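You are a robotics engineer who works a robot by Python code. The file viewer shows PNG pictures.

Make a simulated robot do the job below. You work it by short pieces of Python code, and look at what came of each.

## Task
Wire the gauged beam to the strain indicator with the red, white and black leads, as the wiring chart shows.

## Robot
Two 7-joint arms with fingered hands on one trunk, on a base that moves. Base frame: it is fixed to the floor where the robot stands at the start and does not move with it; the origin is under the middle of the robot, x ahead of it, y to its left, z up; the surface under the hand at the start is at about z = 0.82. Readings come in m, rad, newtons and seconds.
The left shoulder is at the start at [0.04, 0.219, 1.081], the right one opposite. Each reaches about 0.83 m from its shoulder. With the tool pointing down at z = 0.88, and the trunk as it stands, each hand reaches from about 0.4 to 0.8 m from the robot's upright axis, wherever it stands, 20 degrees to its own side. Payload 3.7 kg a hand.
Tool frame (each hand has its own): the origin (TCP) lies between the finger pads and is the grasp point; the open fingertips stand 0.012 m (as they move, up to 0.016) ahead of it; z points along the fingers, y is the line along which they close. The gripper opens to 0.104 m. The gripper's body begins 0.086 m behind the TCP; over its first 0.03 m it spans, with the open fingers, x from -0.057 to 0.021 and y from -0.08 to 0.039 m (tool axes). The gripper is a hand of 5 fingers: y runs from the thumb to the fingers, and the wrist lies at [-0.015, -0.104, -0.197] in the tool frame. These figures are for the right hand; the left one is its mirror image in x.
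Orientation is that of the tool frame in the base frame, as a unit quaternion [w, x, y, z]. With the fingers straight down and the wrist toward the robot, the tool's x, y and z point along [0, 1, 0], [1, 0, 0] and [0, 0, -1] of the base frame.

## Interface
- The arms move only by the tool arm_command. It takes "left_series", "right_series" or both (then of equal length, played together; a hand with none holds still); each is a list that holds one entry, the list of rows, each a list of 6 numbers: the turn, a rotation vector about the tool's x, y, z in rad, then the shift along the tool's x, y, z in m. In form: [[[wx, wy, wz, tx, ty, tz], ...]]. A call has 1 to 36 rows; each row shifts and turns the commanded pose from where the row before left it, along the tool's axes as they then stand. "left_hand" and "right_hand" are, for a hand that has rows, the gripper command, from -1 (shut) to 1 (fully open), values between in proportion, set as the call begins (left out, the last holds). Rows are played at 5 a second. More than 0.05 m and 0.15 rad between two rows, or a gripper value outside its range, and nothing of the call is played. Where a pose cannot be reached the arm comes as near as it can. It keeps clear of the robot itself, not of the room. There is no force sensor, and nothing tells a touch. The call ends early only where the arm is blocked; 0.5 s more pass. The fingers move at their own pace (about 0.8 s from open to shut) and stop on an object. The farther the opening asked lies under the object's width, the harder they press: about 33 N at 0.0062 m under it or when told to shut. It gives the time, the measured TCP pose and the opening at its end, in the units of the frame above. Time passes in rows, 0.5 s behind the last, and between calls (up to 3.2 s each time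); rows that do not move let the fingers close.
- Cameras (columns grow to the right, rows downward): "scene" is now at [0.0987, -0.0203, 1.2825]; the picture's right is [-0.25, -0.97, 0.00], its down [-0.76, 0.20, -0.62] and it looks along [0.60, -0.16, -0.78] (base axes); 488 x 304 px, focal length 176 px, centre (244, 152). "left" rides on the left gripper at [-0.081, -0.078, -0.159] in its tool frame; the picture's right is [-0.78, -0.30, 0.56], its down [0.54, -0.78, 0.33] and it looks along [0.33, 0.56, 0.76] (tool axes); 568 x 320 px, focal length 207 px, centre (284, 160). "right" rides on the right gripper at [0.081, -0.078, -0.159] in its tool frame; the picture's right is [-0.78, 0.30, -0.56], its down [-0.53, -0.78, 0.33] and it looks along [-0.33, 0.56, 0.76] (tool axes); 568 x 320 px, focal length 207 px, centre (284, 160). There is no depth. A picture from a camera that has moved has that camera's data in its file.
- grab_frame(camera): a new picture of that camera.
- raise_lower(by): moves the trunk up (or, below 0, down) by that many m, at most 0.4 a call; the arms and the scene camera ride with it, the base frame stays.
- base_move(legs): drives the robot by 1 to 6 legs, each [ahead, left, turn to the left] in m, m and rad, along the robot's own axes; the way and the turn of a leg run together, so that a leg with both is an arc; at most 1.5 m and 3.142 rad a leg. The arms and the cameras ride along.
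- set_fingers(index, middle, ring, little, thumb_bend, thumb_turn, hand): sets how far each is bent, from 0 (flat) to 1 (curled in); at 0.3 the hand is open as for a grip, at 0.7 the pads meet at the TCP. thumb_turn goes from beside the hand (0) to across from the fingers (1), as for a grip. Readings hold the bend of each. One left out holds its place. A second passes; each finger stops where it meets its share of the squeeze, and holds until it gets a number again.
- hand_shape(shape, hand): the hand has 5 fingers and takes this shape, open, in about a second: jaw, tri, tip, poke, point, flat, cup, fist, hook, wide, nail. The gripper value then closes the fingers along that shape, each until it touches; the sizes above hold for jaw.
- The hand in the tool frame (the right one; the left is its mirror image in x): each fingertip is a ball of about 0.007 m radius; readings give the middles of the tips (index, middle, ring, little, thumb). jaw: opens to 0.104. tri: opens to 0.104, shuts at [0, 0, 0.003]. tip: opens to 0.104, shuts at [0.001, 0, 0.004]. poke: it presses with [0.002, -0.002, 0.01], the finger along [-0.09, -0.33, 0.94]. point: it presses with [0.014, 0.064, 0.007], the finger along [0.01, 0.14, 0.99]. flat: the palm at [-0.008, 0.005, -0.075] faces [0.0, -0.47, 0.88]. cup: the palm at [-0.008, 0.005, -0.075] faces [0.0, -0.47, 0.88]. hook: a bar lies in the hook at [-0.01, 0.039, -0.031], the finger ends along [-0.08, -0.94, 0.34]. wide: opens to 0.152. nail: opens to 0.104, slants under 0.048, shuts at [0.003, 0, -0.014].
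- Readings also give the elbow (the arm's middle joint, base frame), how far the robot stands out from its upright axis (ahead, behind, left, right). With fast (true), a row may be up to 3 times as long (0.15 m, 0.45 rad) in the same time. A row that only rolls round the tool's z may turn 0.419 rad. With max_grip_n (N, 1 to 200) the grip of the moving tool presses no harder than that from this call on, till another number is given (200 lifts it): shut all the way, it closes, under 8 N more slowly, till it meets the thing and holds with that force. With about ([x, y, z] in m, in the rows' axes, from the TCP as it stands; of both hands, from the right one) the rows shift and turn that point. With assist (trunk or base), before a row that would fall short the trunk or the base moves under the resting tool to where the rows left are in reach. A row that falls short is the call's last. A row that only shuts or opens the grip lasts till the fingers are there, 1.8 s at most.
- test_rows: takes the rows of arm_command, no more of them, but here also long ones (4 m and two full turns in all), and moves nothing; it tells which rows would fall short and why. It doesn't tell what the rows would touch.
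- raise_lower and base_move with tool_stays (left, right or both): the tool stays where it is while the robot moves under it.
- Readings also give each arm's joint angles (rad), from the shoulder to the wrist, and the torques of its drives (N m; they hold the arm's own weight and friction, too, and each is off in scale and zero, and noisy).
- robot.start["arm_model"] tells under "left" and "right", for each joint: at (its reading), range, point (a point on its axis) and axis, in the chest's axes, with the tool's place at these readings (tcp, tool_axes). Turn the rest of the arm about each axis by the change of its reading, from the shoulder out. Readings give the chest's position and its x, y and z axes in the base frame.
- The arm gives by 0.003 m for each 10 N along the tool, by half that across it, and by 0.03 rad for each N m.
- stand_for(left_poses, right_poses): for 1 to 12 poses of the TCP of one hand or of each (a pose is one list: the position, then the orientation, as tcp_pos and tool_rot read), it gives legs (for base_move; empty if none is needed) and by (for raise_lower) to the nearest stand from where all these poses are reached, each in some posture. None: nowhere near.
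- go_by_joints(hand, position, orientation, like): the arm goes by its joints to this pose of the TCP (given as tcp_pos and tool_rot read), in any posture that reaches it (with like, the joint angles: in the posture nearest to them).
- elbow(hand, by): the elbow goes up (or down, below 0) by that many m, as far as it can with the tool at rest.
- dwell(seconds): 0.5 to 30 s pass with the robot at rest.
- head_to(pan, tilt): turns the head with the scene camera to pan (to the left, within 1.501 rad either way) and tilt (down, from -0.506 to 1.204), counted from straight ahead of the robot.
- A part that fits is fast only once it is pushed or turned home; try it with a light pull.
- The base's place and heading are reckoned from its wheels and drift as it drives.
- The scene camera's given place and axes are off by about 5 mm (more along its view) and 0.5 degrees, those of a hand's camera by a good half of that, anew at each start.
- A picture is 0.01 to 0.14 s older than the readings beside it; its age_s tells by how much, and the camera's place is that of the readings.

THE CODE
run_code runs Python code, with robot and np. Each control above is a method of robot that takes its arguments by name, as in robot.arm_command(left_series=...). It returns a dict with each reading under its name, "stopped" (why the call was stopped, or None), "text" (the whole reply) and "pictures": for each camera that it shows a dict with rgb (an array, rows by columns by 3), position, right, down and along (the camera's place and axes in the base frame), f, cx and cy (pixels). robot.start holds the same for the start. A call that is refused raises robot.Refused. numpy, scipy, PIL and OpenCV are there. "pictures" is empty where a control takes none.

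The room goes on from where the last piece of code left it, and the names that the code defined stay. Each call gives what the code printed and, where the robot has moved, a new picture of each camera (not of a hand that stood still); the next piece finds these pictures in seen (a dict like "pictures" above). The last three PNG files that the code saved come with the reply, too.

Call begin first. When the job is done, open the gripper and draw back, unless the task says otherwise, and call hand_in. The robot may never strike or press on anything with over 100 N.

Request:
begin()

```text
The code runs in /workdir/runs/start0.
time: 0.0
left_tcp_pos: [0.5768, 0.1236, 1.0825]
left_tool_rot: [0.0, 0.708, 0.707, -0.001]
left_grip_width: 0.1036
left_shape: jaw
left_bend: [0.3, 0.3, 0.3, 0.3, 0.3, 0.97]
left_fingertips: [[-0.0059, 0.0582, 0.0027], [0.0105, 0.0591, 0.0037], [0.0287, 0.0596, 0.0002], [0.0426, 0.058, -0.0188], [0.0006, -0.0595, 0.0017]]
left_joint angles: [1.587, 0.396, -0.895, 1.464, 0.93, -1.841, 0.775]
left_joint torques: [17.76, 1.56, 5.57, 0.28, -0.47, 0.5, 0.09]
left_elbow: [0.335, 0.3252, 1.0971]
right_tcp_pos: [0.5342, -0.2566, 1.1144]
right_tool_rot: [-0.001, 0.707, 0.707, -0.001]
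right_grip_width: 0.1037
right_shape: jaw
right_bend: [0.3, 0.3, 0.3, 0.3, 0.3, 0.97]
right_fingertips: [[0.0064, 0.0585, 0.0033], [-0.0105, 0.0593, 0.0046], [-0.0275, 0.0588, -0.0001], [-0.0427, 0.0576, -0.0192], [0.0, -0.0587, 0.0023]]
right_joint angles: [1.649, 0.754, -0.871, 1.599, -1.981, 1.847, -2.499]
right_joint torques: [12.19, -1.57, 5.43, 1.88, -0.54, -0.51, -0.2]
right_elbow: [0.2801, -0.4243, 1.1133]
trunk travel left (down, up): [-0.318, 0.153]
robot x, y, heading: [0.0007, 0.0006, -0.004]
stands out: [0.653, 0.389, 0.405, 0.505]
chest position: [0.0017, -0.002, 1.0809]
chest axes: [[1.0, 0.0, -0.0025], [0.0, 1.0, 0.0007], [0.0025, -0.0007, 1.0]]
head pan, tilt: [-0.253, 0.897]
at 0 s; pictures: scene, right, left
```

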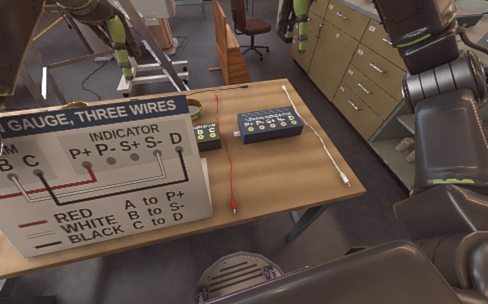

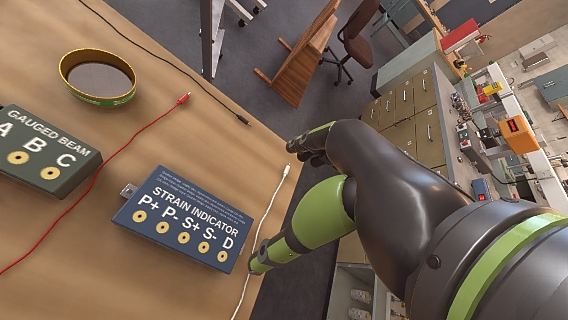

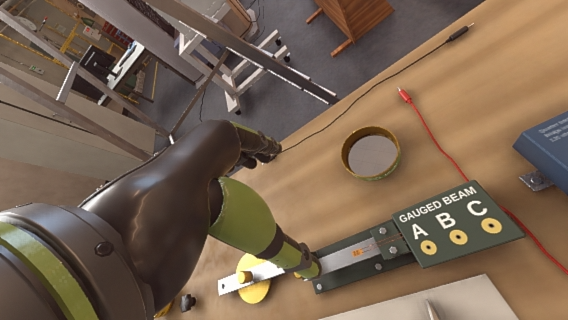

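```python
from PIL import Image
import json
print(robot.start.keys())
print(robot.start['arm_model'])
for k,p in robot.start['pictures'].items():
    print(k,{a:b for a,b in p.items() if a!='rgb'})
def sv(p,name,s=3,box=None):
    im=Image.fromarray(p['rgb'])
    if box: im=im.crop(box)
    im=im.resize((int(im.width*s),int(im.height*s)),Image.LANCZOS); im.save(name)
P=robot.start['pictures']
sv(P['scene'],'a.png');sv(P['right'],'b.png');sv(P['left'],'c.png')
```

```text
dict_keys(['stopped', 'text', 'time', 'left_tcp_pos', 'left_tool_rot', 'left_grip_width', 'left_shape', 'left_bend', 'left_fingertips', 'left_joint angles', 'left_joint torques', 'left_elbow', 'right_tcp_pos', 'right_tool_rot', 'right_grip_width', 'right_shape', 'right_bend', 'right_fingertips', 'right_joint angles', 'right_joint torques', 'right_elbow', 'trunk travel left (down, up)', 'robot x, y, heading', 'stands out', 'chest position', 'chest axes', 'head pan, tilt', 'pictures', 'arm_model'])
{'left': {'at': [1.5872, 0.39671, -0.89553, 1.46451, 0.93078, -1.84132, 0.7758], 'range': [[-1.15192, 2.96706], [-0.40143, 2.56563], [-2.56563, 2.56563], [0.03491, 2.51327], [-2.86234, 2.86234], [-2.00713, 2.00713], [-3.00197, 3.00197]], 'point': [[0.0373, 0.1513, 0.0006], [0.0373, 0.2199, 0.0005], [0.1251, 0.2566, 0.0022], [0.3356, 0.3281, 0.0186], [0.3895, 0.2741, 0.0766], [0.4663, 0.1398, 0.2019], [0.4996, 0.1398, 0.1581]], 'axis': [[0.0, -1.0, 0.0007], [-0.0189, 0.0007, 0.9998], [-0.9222, -0.3864, -0.0172], [0.2563, -0.5771, -0.7755], [-0.386, 0.6744, -0.6294], [-0.5577, -0.7141, -0.4231], [-0.605, 0.0007, 0.7963]], 'slides': [False, False, False, False, False, False, False], 'tcp': [0.5716, 0.1246, 0.0051], 'tool_axes': [[0.0002, 1.0, -0.0007], [1.0, -0.0002, 0.0039], [0.0039, -0.0007, -1.0]]}, 'right': {'at':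 [1.65003, 0.75451, -0.87127, 1.59837, -1.98165, 1.84569, -2.49984], 'range': [[-1.15192, 2.96706], [-0.40143, 2.56563], [-2.56563, 2.56563], [0.03491, 2.51327], [-2.86234, 2.86234], [-2.00713, 2.00713], [-3.00197, 3.00197]], 'point': [[0.0373, -0.1499, 0.0008], [0.0373, -0.2184, 0.0008], [0.1064, -0.2836, 0.0065], [0.277, -0.4245, 0.0335], [0.3339, -0.3839, 0.099], [0.4235, -0.2691, 0.2348], [0.4567, -0.2691, 0.191]], 'axis': [[0.0, -1.0, 0.0007], [0.0816, -0.0007, -0.9967], [0.7261, -0.6849, 0.0599], [-0.502, -0.4686, 0.7269], [0.4496, 0.5766, 0.6822], [-0.4769, 0.8007, -0.3625], [0.6048, -0.0003, -0.7963]], 'slides': [False, False, False, False, False, False, False], 'tcp': [0.5286, -0.2542, 0.038], 'tool_axes': [[-0.0003, 1.0, -0.0006], [1.0, 0.0003, 0.0038], [0.0038, -0.0006, -1.0]]}}
scene {'position': array([ 0.0987, -0.0203,  1.2825]), 'right': array([-0.2502, -0.9682,  0.    ]), 'down': array([-0.7583,  0.1959, -0.6218]), 'along': array([ 0.602 , -0.1555, -0.7832]), 'f': 175.7, 'cx': 244.0, 'cy': 152.0, 'age_s': 0.047}
right {'position': array([ 0.4562, -0.1746,  1.2739]), 'right': array([ 0.2967, -0.7764,  0.5559]), 'down': array([-0.7763, -0.5352, -0.3332]), 'along': array([ 0.5563, -0.3326, -0.7615]), 'f': 206.6, 'cx': 284.0, 'cy': 160.0, 'age_s': 0.03}
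left {'position': array([0.4983, 0.0418, 1.2412]), 'right': array([-0.2966, -0.7761, -0.5566]), 'down': array([-0.7765,  0.5352, -0.3325]), 'along': array([ 0.5559,  0.3336, -0.7614]), 'f': 206.6, 'cx': 284.0, 'cy': 160.0, 'age_s': 0.022}
at 0 s; pictures: a.png, b.png, c.png
```

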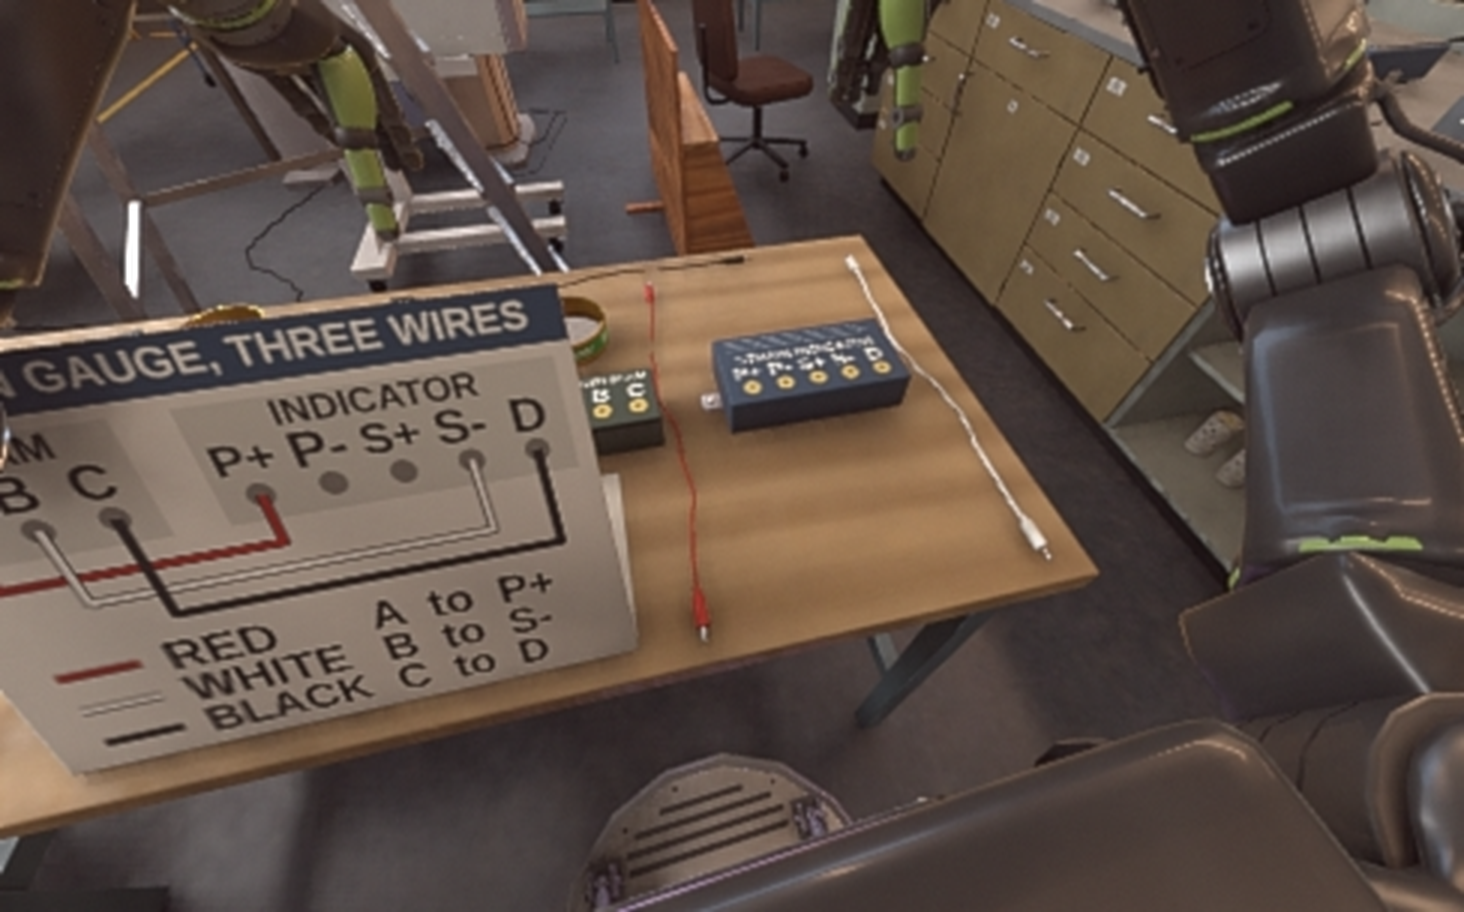

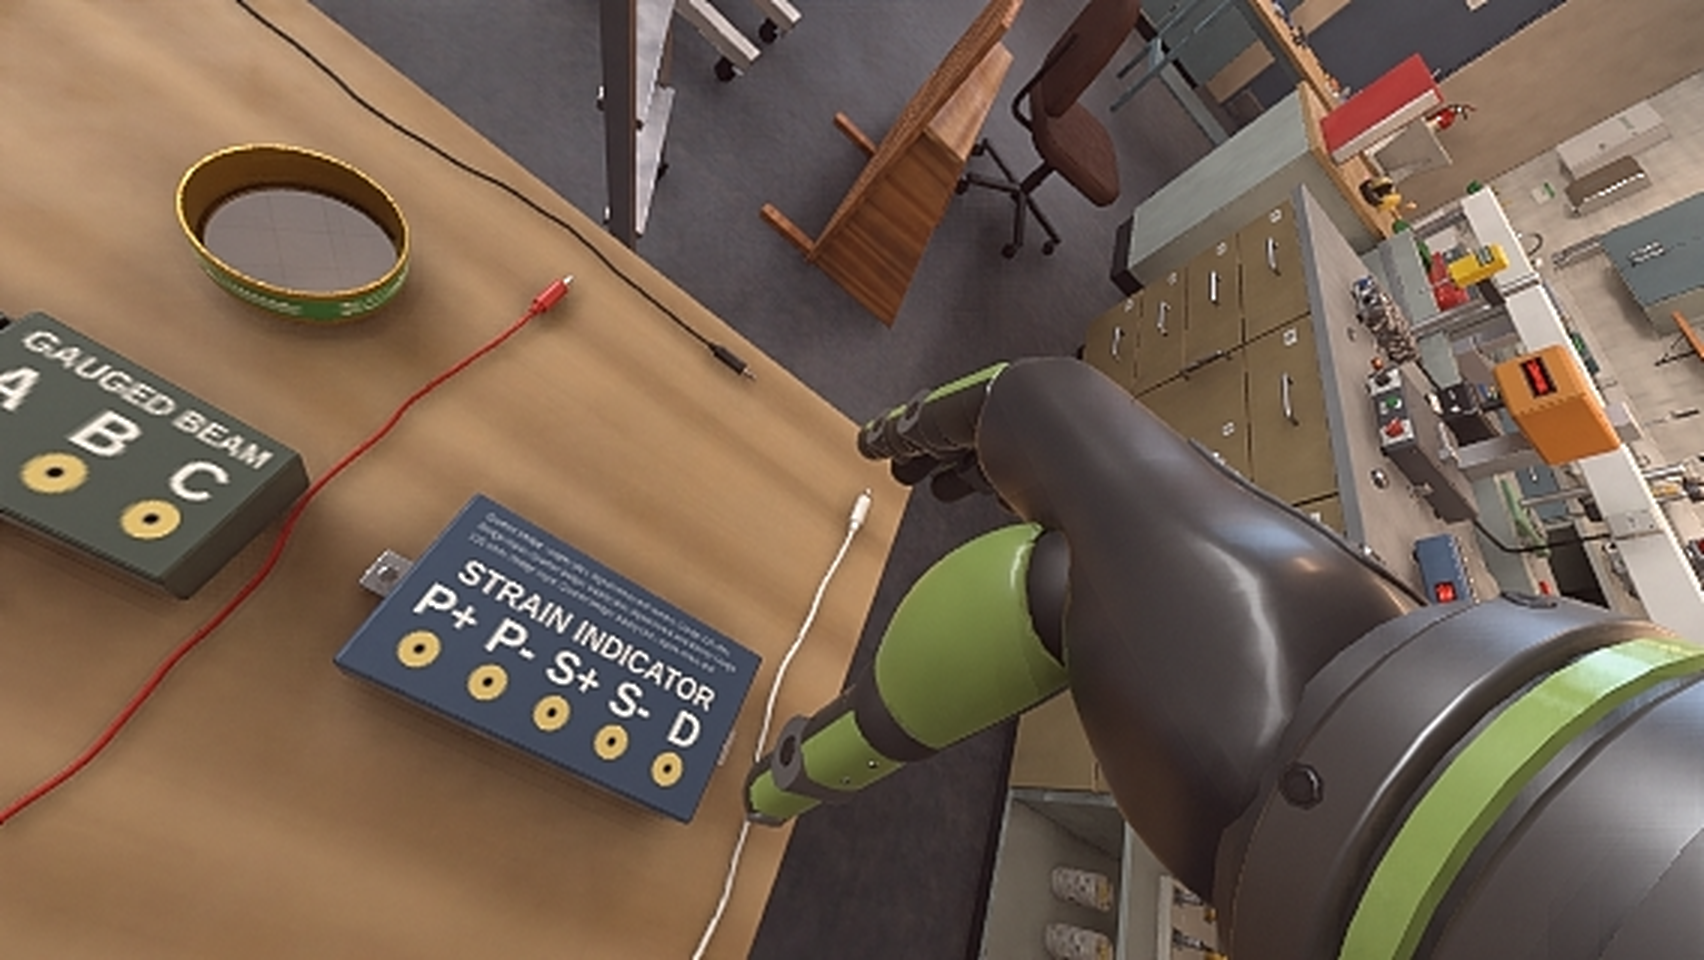

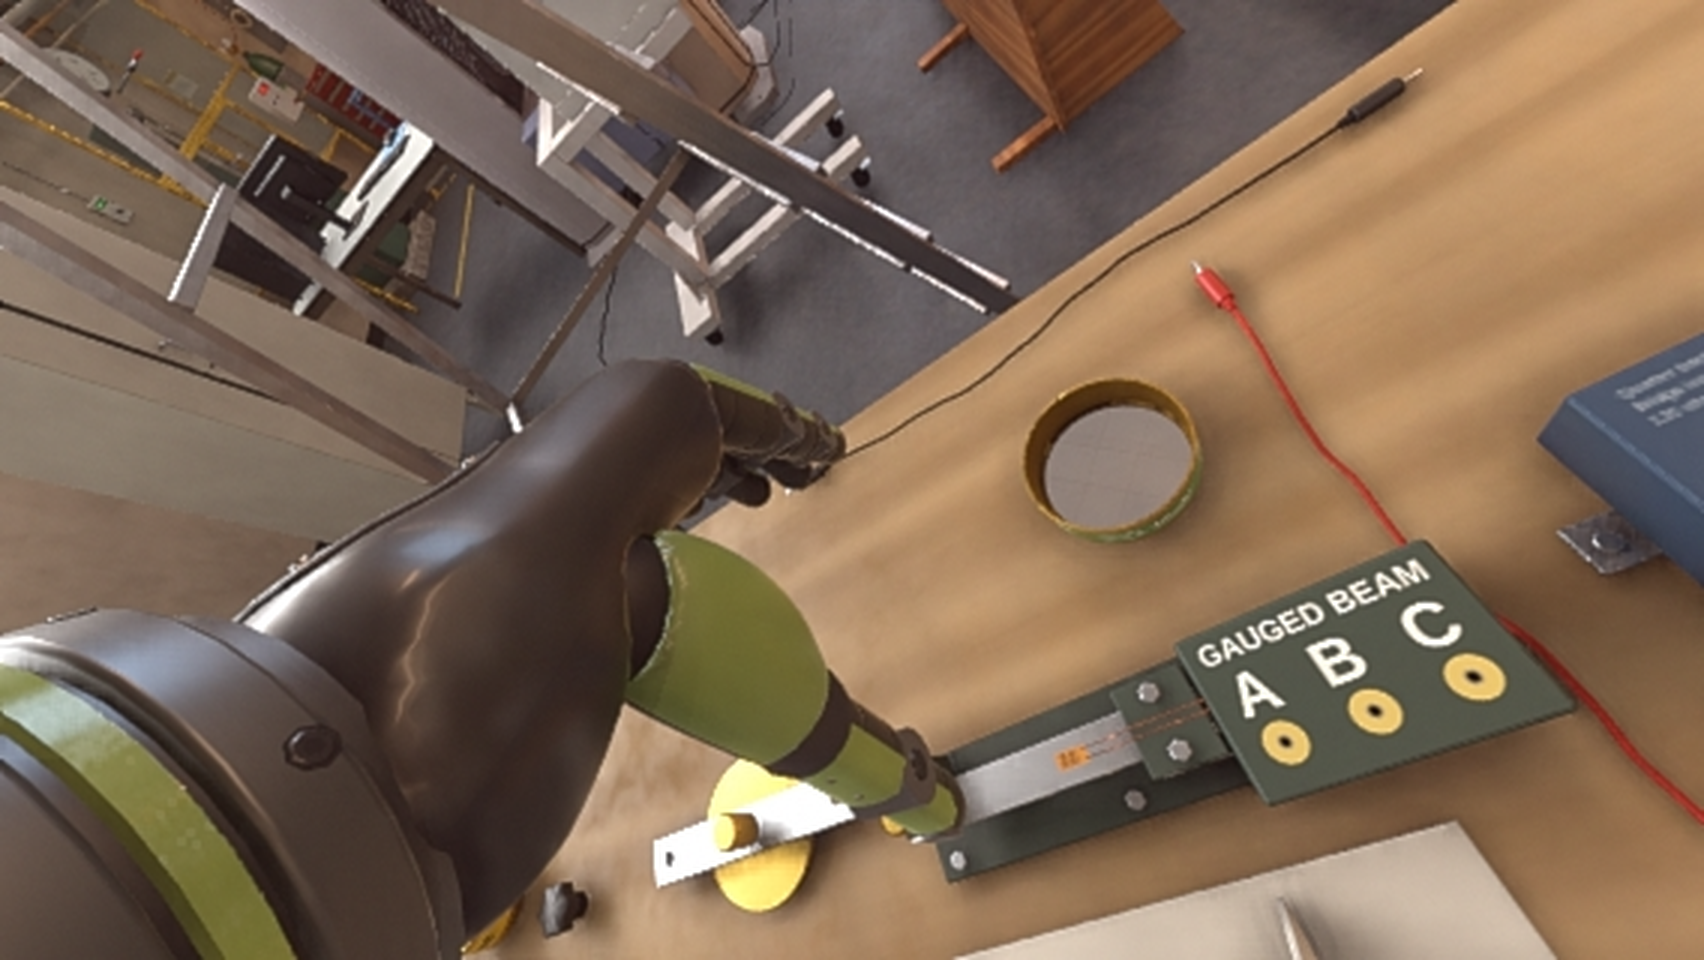

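```python
from scipy.spatial.transform import Rotation as Rot
import cv2
np.set_printoptions(precision=4,suppress=True,linewidth=160)
def ray(p,u,v):
    d=np.array(p['along'])+np.array(p['right'])*(u-p['cx'])/p['f']+np.array(p['down'])*(v-p['cy'])/p['f']
    return np.array(p['position']),d/np.linalg.norm(d)
def onz(p,u,v,z):
    o,d=ray(p,u,v); return o+d*(z-o[2])/d[2]
def proj(p,X):
    d=np.array(X)-p['position']; z=d@p['along']
    return np.array([p['cx']+p['f']*(d@p['right'])/z,p['cy']+p['f']*(d@p['down'])/z])
def tri(obs):
    A=np.zeros((3,3));b=np.zeros(3)
    for p,u,v in obs:
        o,d=ray(p,u,v);M=np.eye(3)-np.outer(d,d);A+=M;b+=M@o
    X=np.linalg.solve(A,b)
    return X,[np.round(proj(p,X)-[u,v],1) for p,u,v in obs]
P0=robot.start['pictures']
r,l,s=P0['right'],P0['left'],P0['scene']
print('B',tri([(r,54/3,472/3),(l,1375/3,711/3),(s,602/3,411/3)]))
print('C',tri([(r,150/3,519/3),(l,1474/3,677/3),(s,638/3,405/3)]))
print('P+',tri([(r,419/3,649/3),(s,753/3,387/3)]))
print('D',tri([(r,667/3,769/3),(s,882/3,367/3)]))
print('red far',tri([(r,552/3,296/3),(l,1213/3,286/3),(s,650/3,292/3)]))
print('black R',tri([(r,729/3,359/3),(l,1378/3,100/3),(s,735/3,260/3)]))
print('white far',tri([(r,860/3,512/3),(s,851/3,263/3)]))
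print('red near',onz(s,701/3,610/3,.825),'white near',onz(s,1032/3,532/3,.825))
print('corners',onz(s,1098/3,572/3,.82),onz(s,861/3,236/3,.82),onz(s,0,825/3,.82))
o=robot.head_to(pan=0.35,tilt=0.85)
print(o['text'])
g=robot.grab_frame(camera='scene'); S1=g['pictures']['scene']; sv(S1,'a.png')
```

```text
B (array([0.5047, 0.0115, 0.8744]), [array([-4.1, -0.5]), array([-3.3, -0.7]), array([ 1.8, -0. ])])
C (array([ 0.5032, -0.0265,  0.8753]), [array([-3.7, -0.4]), array([-3.4, -0.7]), array([ 1.6, -0.1])])
P+ (array([ 0.5018, -0.1513,  0.8719]), [array([-1.2, -1.4]), array([0.8, 0.1])])
D (array([ 0.496 , -0.3024,  0.8733]), [array([-0.7, -0.8]), array([ 0.6, -0. ])])
red far (array([ 0.7587, -0.0753,  0.8362]), [array([-1.7, -1.3]), array([-1.1, -0.3]), array([1.3, 0.3])])
black R (array([ 0.803 , -0.2111,  0.8416]), [array([-1.2, -0.5]), array([-1. , -0.2]), array([ 0.9, -0. ])])
white far (array([ 0.7461, -0.3758,  0.8454]), [array([-1.2, -1.2]), array([ 1. , -0.1])])
red near [ 0.2861 -0.0399  0.825 ] white near [ 0.2823 -0.3758  0.825 ]
corners [ 0.2301 -0.4148  0.82  ] [ 0.8558 -0.4391  0.82  ] [0.2576 0.4831 0.82  ]
time: 1.4
left_tcp_pos: [0.5765, 0.1236, 1.0822]
left_tool_rot: [-0.001, 0.708, 0.707, 0.0]
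left_grip_width: 0.1036
left_shape: jaw
left_bend: [0.3, 0.3, 0.3, 0.3, 0.3, 0.97]
left_fingertips: [[-0.0059, 0.0582, 0.0027], [0.0105, 0.0591, 0.0037], [0.0287, 0.0596, 0.0002], [0.0426, 0.058, -0.0188], [0.0006, -0.0595, 0.0017]]
left_joint angles: [1.587, 0.396, -0.895, 1.464, 0.93, -1.843, 0.777]
left_joint torques: [17.72, 1.53, 5.53, 0.18, -0.49, 0.47, 0.1]
left_elbow: [0.335, 0.3252, 1.0971]
right_tcp_pos: [0.5342, -0.2566, 1.1143]
right_tool_rot: [-0.001, 0.707, 0.707, 0.0]
right_grip_width: 0.1037
right_shape: jaw
right_bend: [0.3, 0.3, 0.3, 0.3, 0.3, 0.97]
right_fingertips: [[0.0064, 0.0585, 0.0033], [-0.0105, 0.0593, 0.0046], [-0.0275, 0.0588, -0.0001], [-0.0427, 0.0576, -0.0192], [0.0, -0.0587, 0.0023]]
right_joint angles: [1.649, 0.754, -0.871, 1.597, -1.981, 1.847, -2.501]
right_joint torques: [11.98, -0.46, 4.86, 1.57, -0.54, -0.57, -0.09]
right_elbow: [0.2801, -0.4243, 1.1133]
trunk travel left (down, up): [-0.318, 0.153]
robot x, y, heading: [0.0007, 0.0006, -0.004]
stands out: [0.653, 0.389, 0.405, 0.505]
chest position: [0.0017, -0.002, 1.0809]
chest axes: [[1.0, 0.0, -0.0025], [0.0, 1.0, 0.0006], [0.0025, -0.0006, 1.0]]
head pan, tilt: [0.351, 0.85]
at 1 s; pictures: scene, a.png
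```

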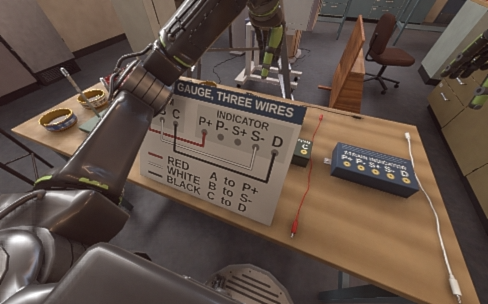

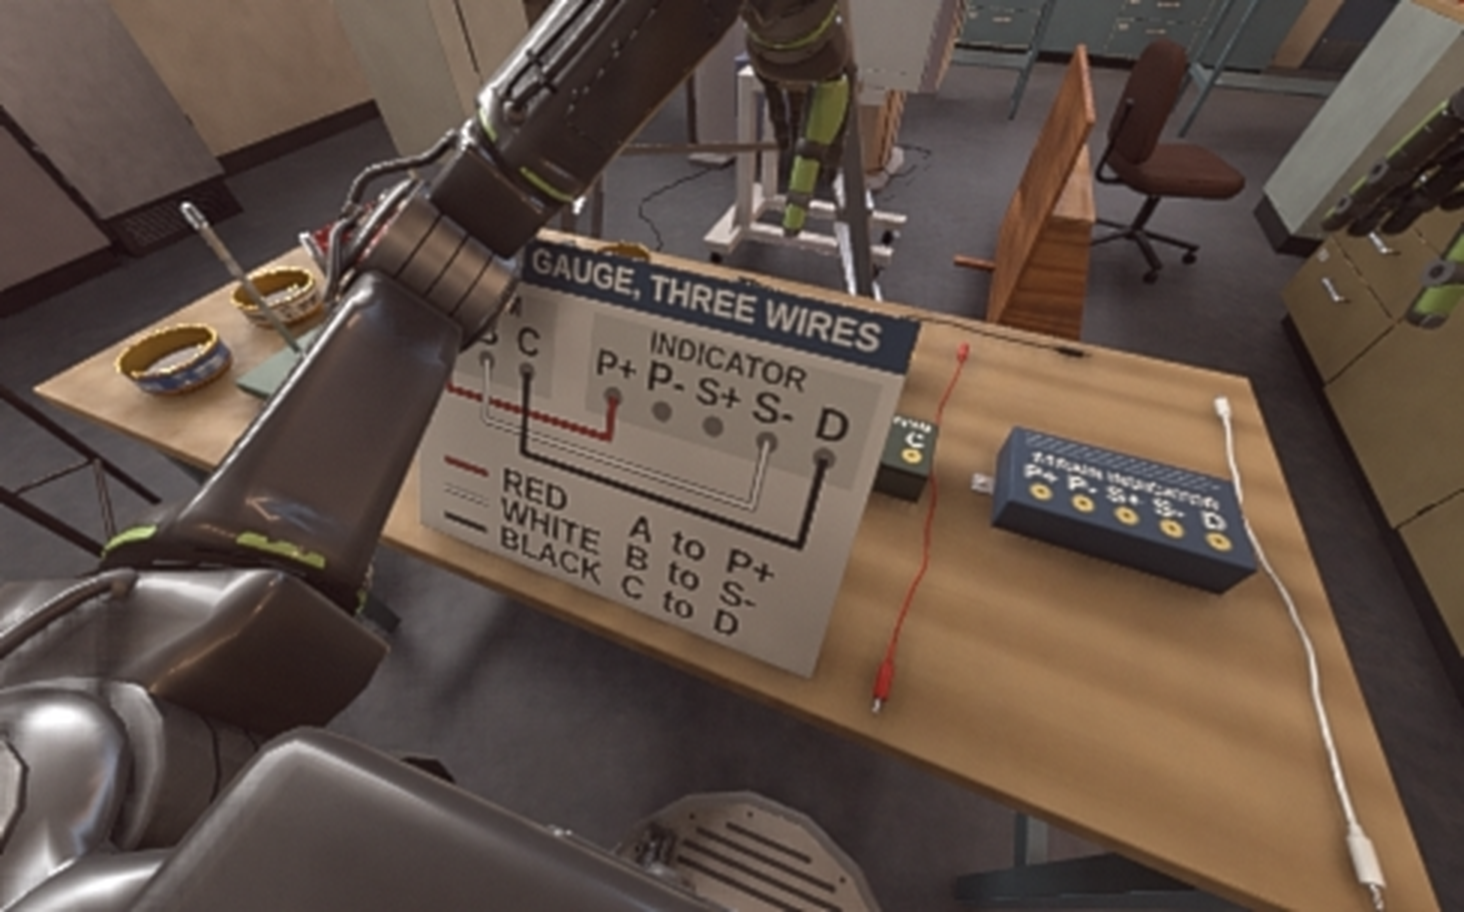

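```python
print('chart TR',tri([(s,557/3,285/3),(S1,921/3,321/3)]))
print('chart BR',onz(s,637/3,650/3,.82),onz(S1,811/3,677/3,.82),'BL',onz(s,78/3,772/3,.82),onz(S1,421/3,525/3,.82))
print('chart back foot',onz(s,618/3,475/3,.82),onz(l,1455/3,822/3,.82))
print(s['position'],S1['position'])
for x in [.28,.30,.32,.34,.36]:
    o_,d_=ray(s,557/3,285/3); print(o_+d_*(x-o_[0])/d_[0])
ST={'last':o}
def q2R(q): return Rot.from_quat([q[1],q[2],q[3],q[0]]).as_matrix()
def R2q(R):
    q=Rot.from_matrix(R).as_quat(); return [float(q[3]),float(q[0]),float(q[1]),float(q[2])]
def upd(o):
    if 'right_tcp_pos' in o: ST['last']=o
    if o.get('stopped'): print('STOPPED:',o['stopped'])
    return o
def pose(h):
    o=ST['last']; return np.array(o[h+'_tcp_pos']),q2R(o[h+'_tool_rot'])
print(g.keys()); print(g['text'])
o=upd(robot.head_to(pan=-1.2,tilt=0.8))
S2=robot.grab_frame(camera='scene')['pictures']['scene']; sv(S2,'a.png')
```

```text
chart TR (array([0.4017, 0.013 , 1.0939]), [array([-0.1, -0.3]), array([-0.1,  0.3])])
chart BR [0.2669 0.0213 0.82  ] [0.2683 0.0174 0.82  ] BL [0.2819 0.4451 0.82  ] [0.2785 0.4434 0.82  ]
chart back foot [0.4597 0.0147 0.82  ] [0.4526 0.0061 0.82  ]
[ 0.0987 -0.0203  1.2825] [0.0989 0.0269 1.2863]
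[ 0.28   -0.0004  1.1693]
[0.3    0.0018 1.1568]
[0.32   0.004  1.1443]
[0.34   0.0062 1.1318]
[0.36   0.0084 1.1193]
dict_keys(['stopped', 'text', 'taken', 'pictures'])
taken
at 3 s; pictures: scene, a.png
```

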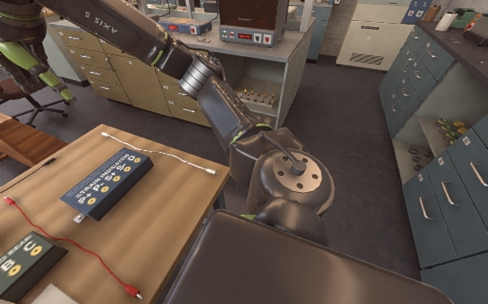

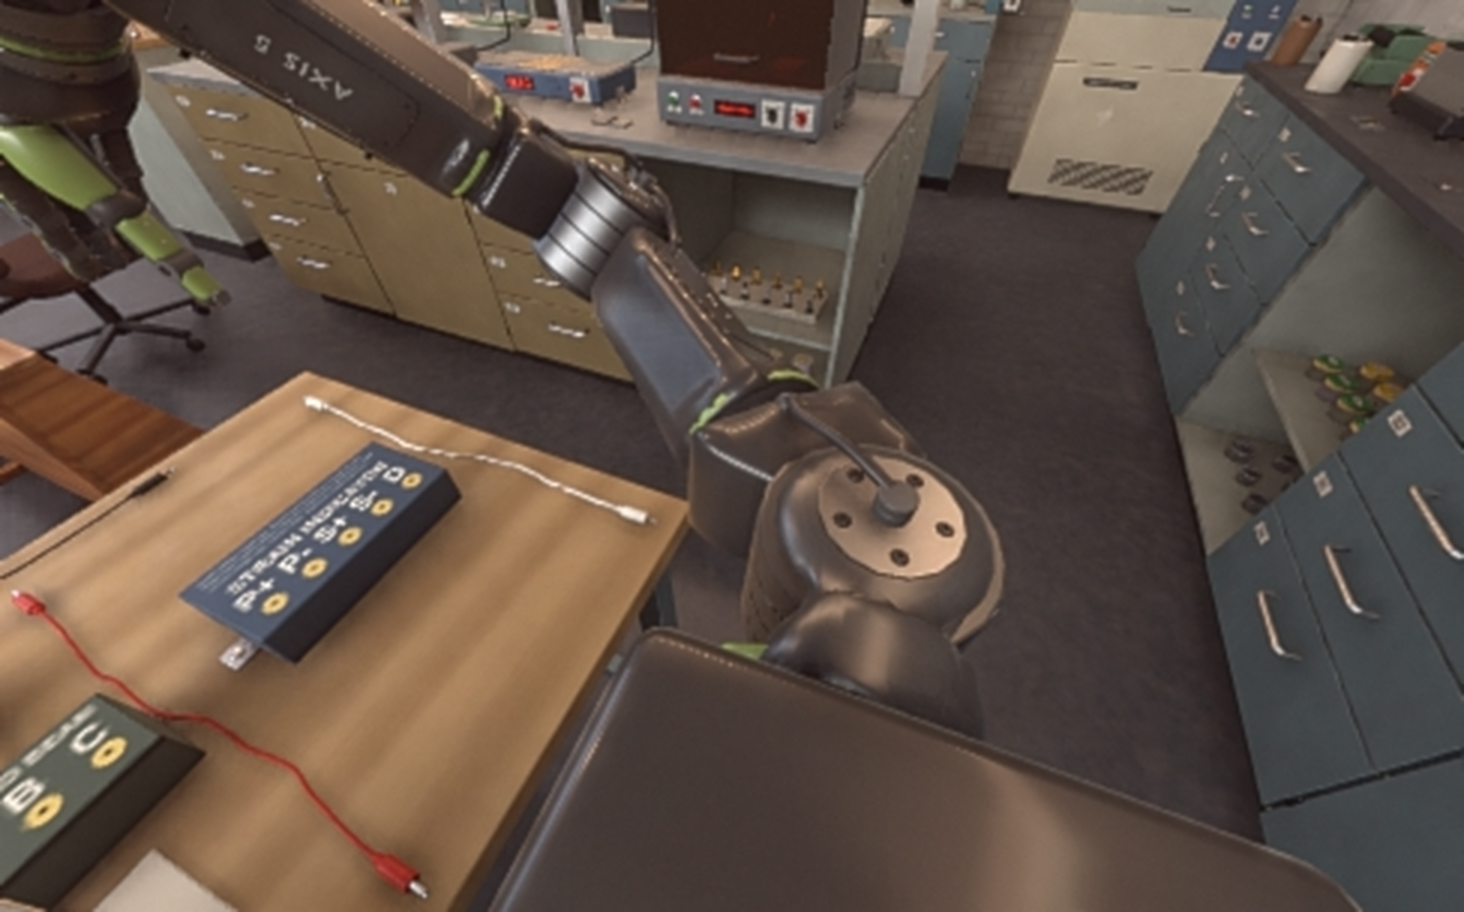

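```python
for n,(u,v) in dict(cabR1=(630,385),cabR2=(330,305),cabR3=(835,400),back1=(1270,830),back2=(1180,440),back3=(1145,290)).items(): print(n,onz(S2,u/3,v/3,0))
AM=robot.start['arm_model']
def fk_chest(h,q,allj=False):
    m=AM[h];R=np.eye(3);t=np.zeros(3);pts=[];axs=[]
    for i in range(7):
        a=np.array(m['axis'][i]);a/=np.linalg.norm(a);p=np.array(m['point'][i])
        pts.append(R@p+t);axs.append(R@a)
        Ri=Rot.from_rotvec(a*(q[i]-m['at'][i])).as_matrix();ti=p-Ri@p
        t=R@ti+t;R=R@Ri
    tp=R@np.array(m['tcp'])+t;TR=R@np.array(m['tool_axes']).T
    return (tp,TR,np.array(pts),np.array(axs)) if allj else (tp,TR)
def chest():
    o=ST['last'];return np.array(o['chest position']),np.array(o['chest axes']).T
c,CR=chest()
for h in ['left','right']:
    tp,TR=fk_chest(h,ST['last'][h+'_joint angles']);print(c+CR@tp,pose(h)[0]);print(CR@TR)
def rows_to(p0,R0,p1,R1,step=0.02,astep=0.10,n=None):
    rv=Rot.from_matrix(R0.T@R1).as_rotvec();d=np.array(p1)-p0
    if n is None: n=max(1,int(np.ceil(max(np.linalg.norm(d)/step,np.linalg.norm(rv)/astep))))
    rows=[];R=R0.copy()
    for i in range(n):
        rows.append([*map(float,rv/n),*map(float,R.T@d/n)]);R=R@Rot.from_rotvec(rv/n).as_matrix()
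    return rows
def play(h,rows,grip=None,**kw):
    o=None
    for i in range(0,len(rows),36):
        a={h+'_series':[rows[i:i+36]]}
        if grip is not None: a[h+'_hand']=float(grip)
        o=upd(robot.arm_command(**a,**kw))
        if o.get('stopped'): break
    return o
def move(h,p=None,R=None,step=0.02,astep=0.10,grip=None,verbose=True,**kw):
    p0,R0=pose(h)
    p=p0 if p is None else np.array(p,float);R=R0 if R is None else R
    o=play(h,rows_to(p0,R0,p,R,step,astep),grip,**kw)
    p1,R1=pose(h)
    if verbose: print(h,'at',p1,'err mm',np.round((p1-p)*1000,1),'ang',round(np.linalg.norm(Rot.from_matrix(R.T@R1).as_rotvec()),4),'w',o[h+'_grip_width'],'q',o[h+'_joint angles'])
    return o
def rel(h,d,step=0.01,grip=None,verbose=True,**kw):
    p0,R0=pose(h)
    o=play(h,rows_to(p0,R0,p0+np.array(d),R0,step),grip,**kw)
    p1,R1=pose(h)
    if verbose: print(h,'at',p1,'moved mm',np.round((p1-p0)*1000,1),'w',o[h+'_grip_width'])
    return o
RD=np.array([[0,1,0],[1,0,0],[0,0,-1.]])
def Rz(a): return Rot.from_euler('z',a,degrees=True).as_matrix()
def Rx(a): return Rot.from_euler('x',a,degrees=True).as_matrix()
def Ry(a): return Rot.from_euler('y',a,degrees=True).as_matrix()
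def snap(c):
    p=robot.grab_frame(camera=c)['pictures'][c]; p=dict(p)
    p['st']={k:v for k,v in ST['last'].items() if k not in('pictures','text')}
    return p
o=upd(robot.head_to(pan=-0.3,tilt=0.9))
o=move('right',[0.50,-0.27,1.0],Rz(20)@RD)
print(o['text'])
```

```text
cabR1 [ 1.014  -1.4609  0.    ]
cabR2 [ 2.6207 -1.4806  0.    ]
cabR3 [ 0.2441 -1.6633  0.    ]
back1 [-0.8928 -0.6575  0.    ]
back2 [-0.9392 -1.8903  0.    ]
back3 [-0.9808 -3.0423  0.    ]
[0.5732 0.1225 1.0846] [0.5765 0.1235 1.0823]
[[-0.0016  1.      0.0004]
 [ 1.      0.0016 -0.0001]
 [-0.0001  0.0004 -1.    ]]
[ 0.5303 -0.2564  1.1168] [ 0.5342 -0.2568  1.1143]
[[-0.0007  1.     -0.0016]
 [ 1.      0.0007 -0.0001]
 [-0.0001 -0.0016 -1.    ]]
right at [ 0.4988 -0.2685  1.001 ] err mm [-1.2  1.5  1. ] ang 0.0057 w 0.1037 q [1.349, 1.044, -0.876, 1.869, -1.796, 1.491, -2.756]
time: 7.5
left_tcp_pos: [0.5767, 0.1234, 1.0826]
left_tool_rot: [-0.001, 0.708, 0.707, 0.0]
left_grip_width: 0.1036
left_shape: jaw
left_bend: [0.3, 0.3, 0.3, 0.3, 0.3, 0.97]
left_fingertips: [[-0.0059, 0.0582, 0.0027], [0.0105, 0.0591, 0.0037], [0.0287, 0.0596, 0.0002], [0.0426, 0.058, -0.0188], [0.0006, -0.0595, 0.0017]]
left_joint angles: [1.585, 0.398, -0.897, 1.464, 0.93, -1.84, 0.775]
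left_joint torques: [17.72, 1.34, 5.61, 0.15, -0.49, 0.48, 0.09]
left_elbow: [0.3405, 0.3259, 1.0986]
right_tcp_pos: [0.4988, -0.2685, 1.001]
right_tool_rot: [-0.001, 0.572, 0.82, -0.002]
right_grip_width: 0.1037
right_shape: jaw
right_bend: [0.3, 0.3, 0.3, 0.3, 0.3, 0.97]
right_fingertips: [[0.0064, 0.0585, 0.0033], [-0.0105, 0.0593, 0.0046], [-0.0275, 0.0588, -0.0001], [-0.0427, 0.0576, -0.0192], [0.0, -0.0587, 0.0023]]
right_joint angles: [1.349, 1.044, -0.876, 1.869, -1.796, 1.491, -2.756]
right_joint torques: [10.65, 0.49, 6.49, 1.45, -0.29, -0.54, -0.15]
right_elbow: [0.2094, -0.4843, 1.0585]
right joints allow a turn about the tool's z of: [2.967, -0.175]
trunk travel left (down, up): [-0.318, 0.153]
robot x, y, heading: [0.0007, 0.0006, -0.004]
stands out: [0.653, 0.389, 0.405, 0.563]
chest position: [0.0024, -0.001, 1.0817]
chest axes: [[1.0, 0.0, -0.0022], [0.0, 1.0, 0.0009], [0.0022, -0.0009, 1.0]]
head pan, tilt: [-0.3, 0.901]
at 7 s; pictures: scene, right
```

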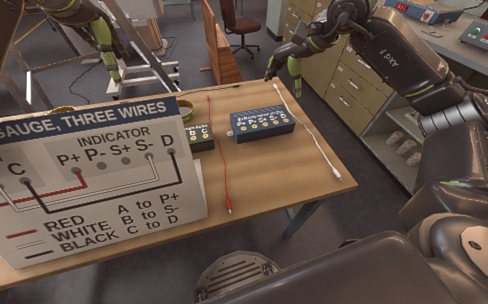

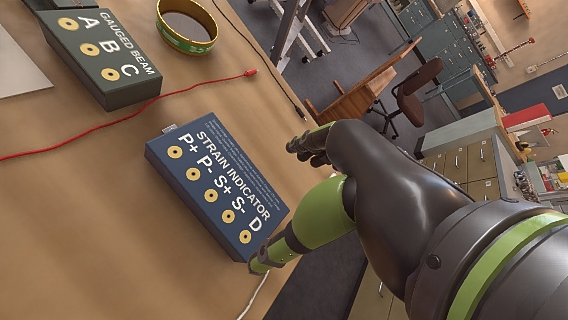

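```python
SK={'A':[0.507,0.049,0.875],'B':[0.505,0.0115,0.875],'C':[0.503,-0.0265,0.875],'P+':[0.502,-0.151,0.873],'P-':[0.5005,-0.189,0.873],'S+':[0.499,-0.227,0.873],'S-':[0.4975,-0.265,0.873],'D':[0.496,-0.302,0.873]}
SK={k:np.array(v) for k,v in SK.items()}
def projN(p,X):
    d=X-p['position']; z=d@p['along']
    return np.stack([p['cx']+p['f']*(d@p['right'])/z,p['cy']+p['f']*(d@p['down'])/z],-1),z
def rect(p,c,half=0.02,res=0.0002,ex=(0,-1,0),ey=(-1,0,0),interp=cv2.INTER_CUBIC):
    hx,hy=(half,half) if np.isscalar(half) else half
    a=np.arange(-hx,hx,res)+res/2;b=np.arange(-hy,hy,res)+res/2
    X=np.array(c)+a[None,:,None]*np.array(ex)+b[:,None,None]*np.array(ey)
    uv,z=projN(p,X);uv[z<0]=-100
    im=cv2.remap(p['rgb'],(uv[...,0]-.5).astype('f4'),(uv[...,1]-.5).astype('f4'),interp)
    return im,X
from scipy import ndimage as ndi
def det(p,c,half=0.022):
    im,X=rect(p,c,half,0.00025);f=im.astype(float)
    gold=(f[...,0]+f[...,1])/2-f[...,2]
    m=(gold>38)&(f[...,1]>0.74*f[...,0])&(f[...,0]>120)
    lab,n=ndi.label(m);best=None
    for i in range(1,n+1):
        mi=ndi.binary_fill_holes(lab==i);A=mi.sum()*0.00025**2
        if mi[0].any() or mi[-1].any() or mi[:,0].any() or mi[:,-1].any(): continue
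        rad=np.sqrt(A/np.pi)
        if not 0.006<rad<0.014: continue
        pts=X[mi];cc=pts.mean(0);ev=np.linalg.eigvalsh(np.cov(pts[:,:2].T))
        if ev[0]/ev[1]<0.75 or abs(2*(ev[0]*ev[1])**.25/rad-1)>0.02: continue
        dd=np.linalg.norm(cc-c)
        if best is None or dd<best[2]: best=(cc,rad,dd)
    return best
VR=[snap('right')]
for k in SK: print(k,det(VR[0],SK[k]))
for pos,R in [([0.55,-0.22,0.97],RD),([0.60,-0.15,1.0],Rz(-20)@RD),([0.52,-0.30,0.97],Rx(25)@RD),([0.56,-0.20,0.98],Rz(20)@Rx(-15)@RD),([0.58,-0.33,0.96],Rz(10)@RD)]:
    move('right',pos,R);VR.append(snap('right'))
    print({k:(np.round(det(VR[-1],SK[k])[0][:2],4),round(det(VR[-1],SK[k])[1],4)) for k in SK if det(VR[-1],SK[k])})
def mosaic(ps,name,cols=2,s=1.5):
    ims=[p['rgb'] if isinstance(p,dict) else p for p in ps]
    H=max(i.shape[0] for i in ims);W=max(i.shape[1] for i in ims)
    rows=(len(ims)+cols-1)//cols;M=np.zeros((rows*H,cols*W,3),'u1')
    for i,im in enumerate(ims): M[(i//cols)*H:(i//cols)*H+im.shape[0],(i%cols)*W:(i%cols)*W+im.shape[1]]=im
    sv({'rgb':M},name,s)
mosaic(VR,'a.png')
```

```text
A (array([0.5038, 0.0419, 0.875 ]), np.float64(0.009114761669619748), np.float64(0.007774485308839296))
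B (array([0.5026, 0.0047, 0.875 ]), np.float64(0.009181091260577092), np.float64(0.007266110712045622))
C (array([ 0.5013, -0.0326,  0.875 ]), np.float64(0.009258770502765046), np.float64(0.006362481944477254))
P+ (array([ 0.4977, -0.1554,  0.873 ]), np.float64(0.00882871074275603), np.float64(0.006121690611137297))
P- (array([ 0.4965, -0.1929,  0.873 ]), np.float64(0.008875905409054797), np.float64(0.005621962168875494))
S+ (array([ 0.4952, -0.2304,  0.873 ]), np.float64(0.008871421495957807), np.float64(0.005116314140767519))
S- (array([ 0.4938, -0.2678,  0.873 ]), np.float64(0.008950677040251358), np.float64(0.0046033144499742894))
D (array([ 0.4926, -0.3053,  0.873 ]), np.float64(0.00886469137373791), np.float64(0.004745851223278963))
right at [ 0.5508 -0.221   0.9692] err mm [ 0.8 -1.  -0.8] ang 0.006 w 0.1037 q [1.372, 0.81, -1.012, 1.794, -2.131, 1.58, -2.318]
{'C': (array([ 0.5025, -0.0306]), np.float64(0.0091)), 'P+': (array([ 0.4984, -0.1539]), np.float64(0.0089)), 'P-': (array([ 0.4971, -0.1914]), np.float64(0.0089)), 'S+': (array([ 0.4958, -0.2289]), np.float64(0.0089)), 'D': (array([ 0.4933, -0.3038]), np.float64(0.0089))}
right at [ 0.5991 -0.1481  1.0036] err mm [-0.9  1.9  3.6] ang 0.0073 w 0.1037 q [1.534, 0.45, -1.115, 1.485, -2.299, 1.789, -2.0]
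{'B': (array([0.5074, 0.0082]), np.float64(0.0088)), 'C': (array([ 0.5056, -0.0289]), np.float64(0.0091)), 'P+': (array([ 0.5008, -0.1524]), np.float64(0.0089)), 'P-': (array([ 0.4995, -0.1898]), np.float64(0.0089)), 'S+': (array([ 0.4982, -0.2271]), np.float64(0.0089)), 'S-': (array([ 0.4968, -0.2643]), np.float64(0.0089)), 'D': (array([ 0.4955, -0.3017]), np.float64(0.0089))}
right at [ 0.522  -0.2998  0.9687] err mm [ 2.   0.2 -1.3] ang 0.0026 w 0.1037 q [1.065, 1.162, -0.716, 1.765, -1.686, 1.222, -2.503]
{'A': (array([0.5068, 0.0405]), np.float64(0.009)), 'B': (array([0.5055, 0.0034]), np.float64(0.0091)), 'C': (array([ 0.5042, -0.0337]), np.float64(0.0092)), 'P+': (array([ 0.5005, -0.1556]), np.float64(0.0087)), 'P-': (array([ 0.4992, -0.1931]), np.float64(0.0088)), 'S+': (array([ 0.498 , -0.2305]), np.float64(0.0088)), 'S-': (array([ 0.4967, -0.2678]), np.float64(0.0089))}
right at [ 0.5569 -0.2006  0.9815] err mm [-3.1 -0.6  1.5] ang 0.0031 w 0.1037 q [1.415, 0.724, -1.042, 1.778, -2.168, 1.587, -2.698]
{'B': (array([0.5054, 0.0068]), np.float64(0.0091)), 'C': (array([ 0.5041, -0.0303]), np.float64(0.0091)), 'P+': (array([ 0.5002, -0.1535]), np.float64(0.0088)), 'P-': (array([ 0.4988, -0.1909]), np.float64(0.0089)), 'S+': (array([ 0.4975, -0.2283]), np.float64(0.0089)), 'S-': (array([ 0.4961, -0.2656]), np.float64(0.0089)), 'D': (array([ 0.4948, -0.3031]), np.float64(0.0088))}
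right at [ 0.5798 -0.3308  0.958 ] err mm [-0.2 -0.8 -2. ] ang 0.0055 w 0.1037 q [1.297, 0.963, -0.909, 1.546, -1.95, 1.372, -2.845]
{'P+': (array([ 0.4991, -0.1555]), np.float64(0.0088)), 'P-': (array([ 0.4977, -0.193 ]), np.float64(0.0088)), 'S+': (array([ 0.4964, -0.2304]), np.float64(0.0089)), 'S-': (array([ 0.495 , -0.2677]), np.float64(0.0089)), 'D': (array([ 0.4936, -0.3051]), np.float64(0.0089))}
at 18 s; pictures: scene, right, a.png
```

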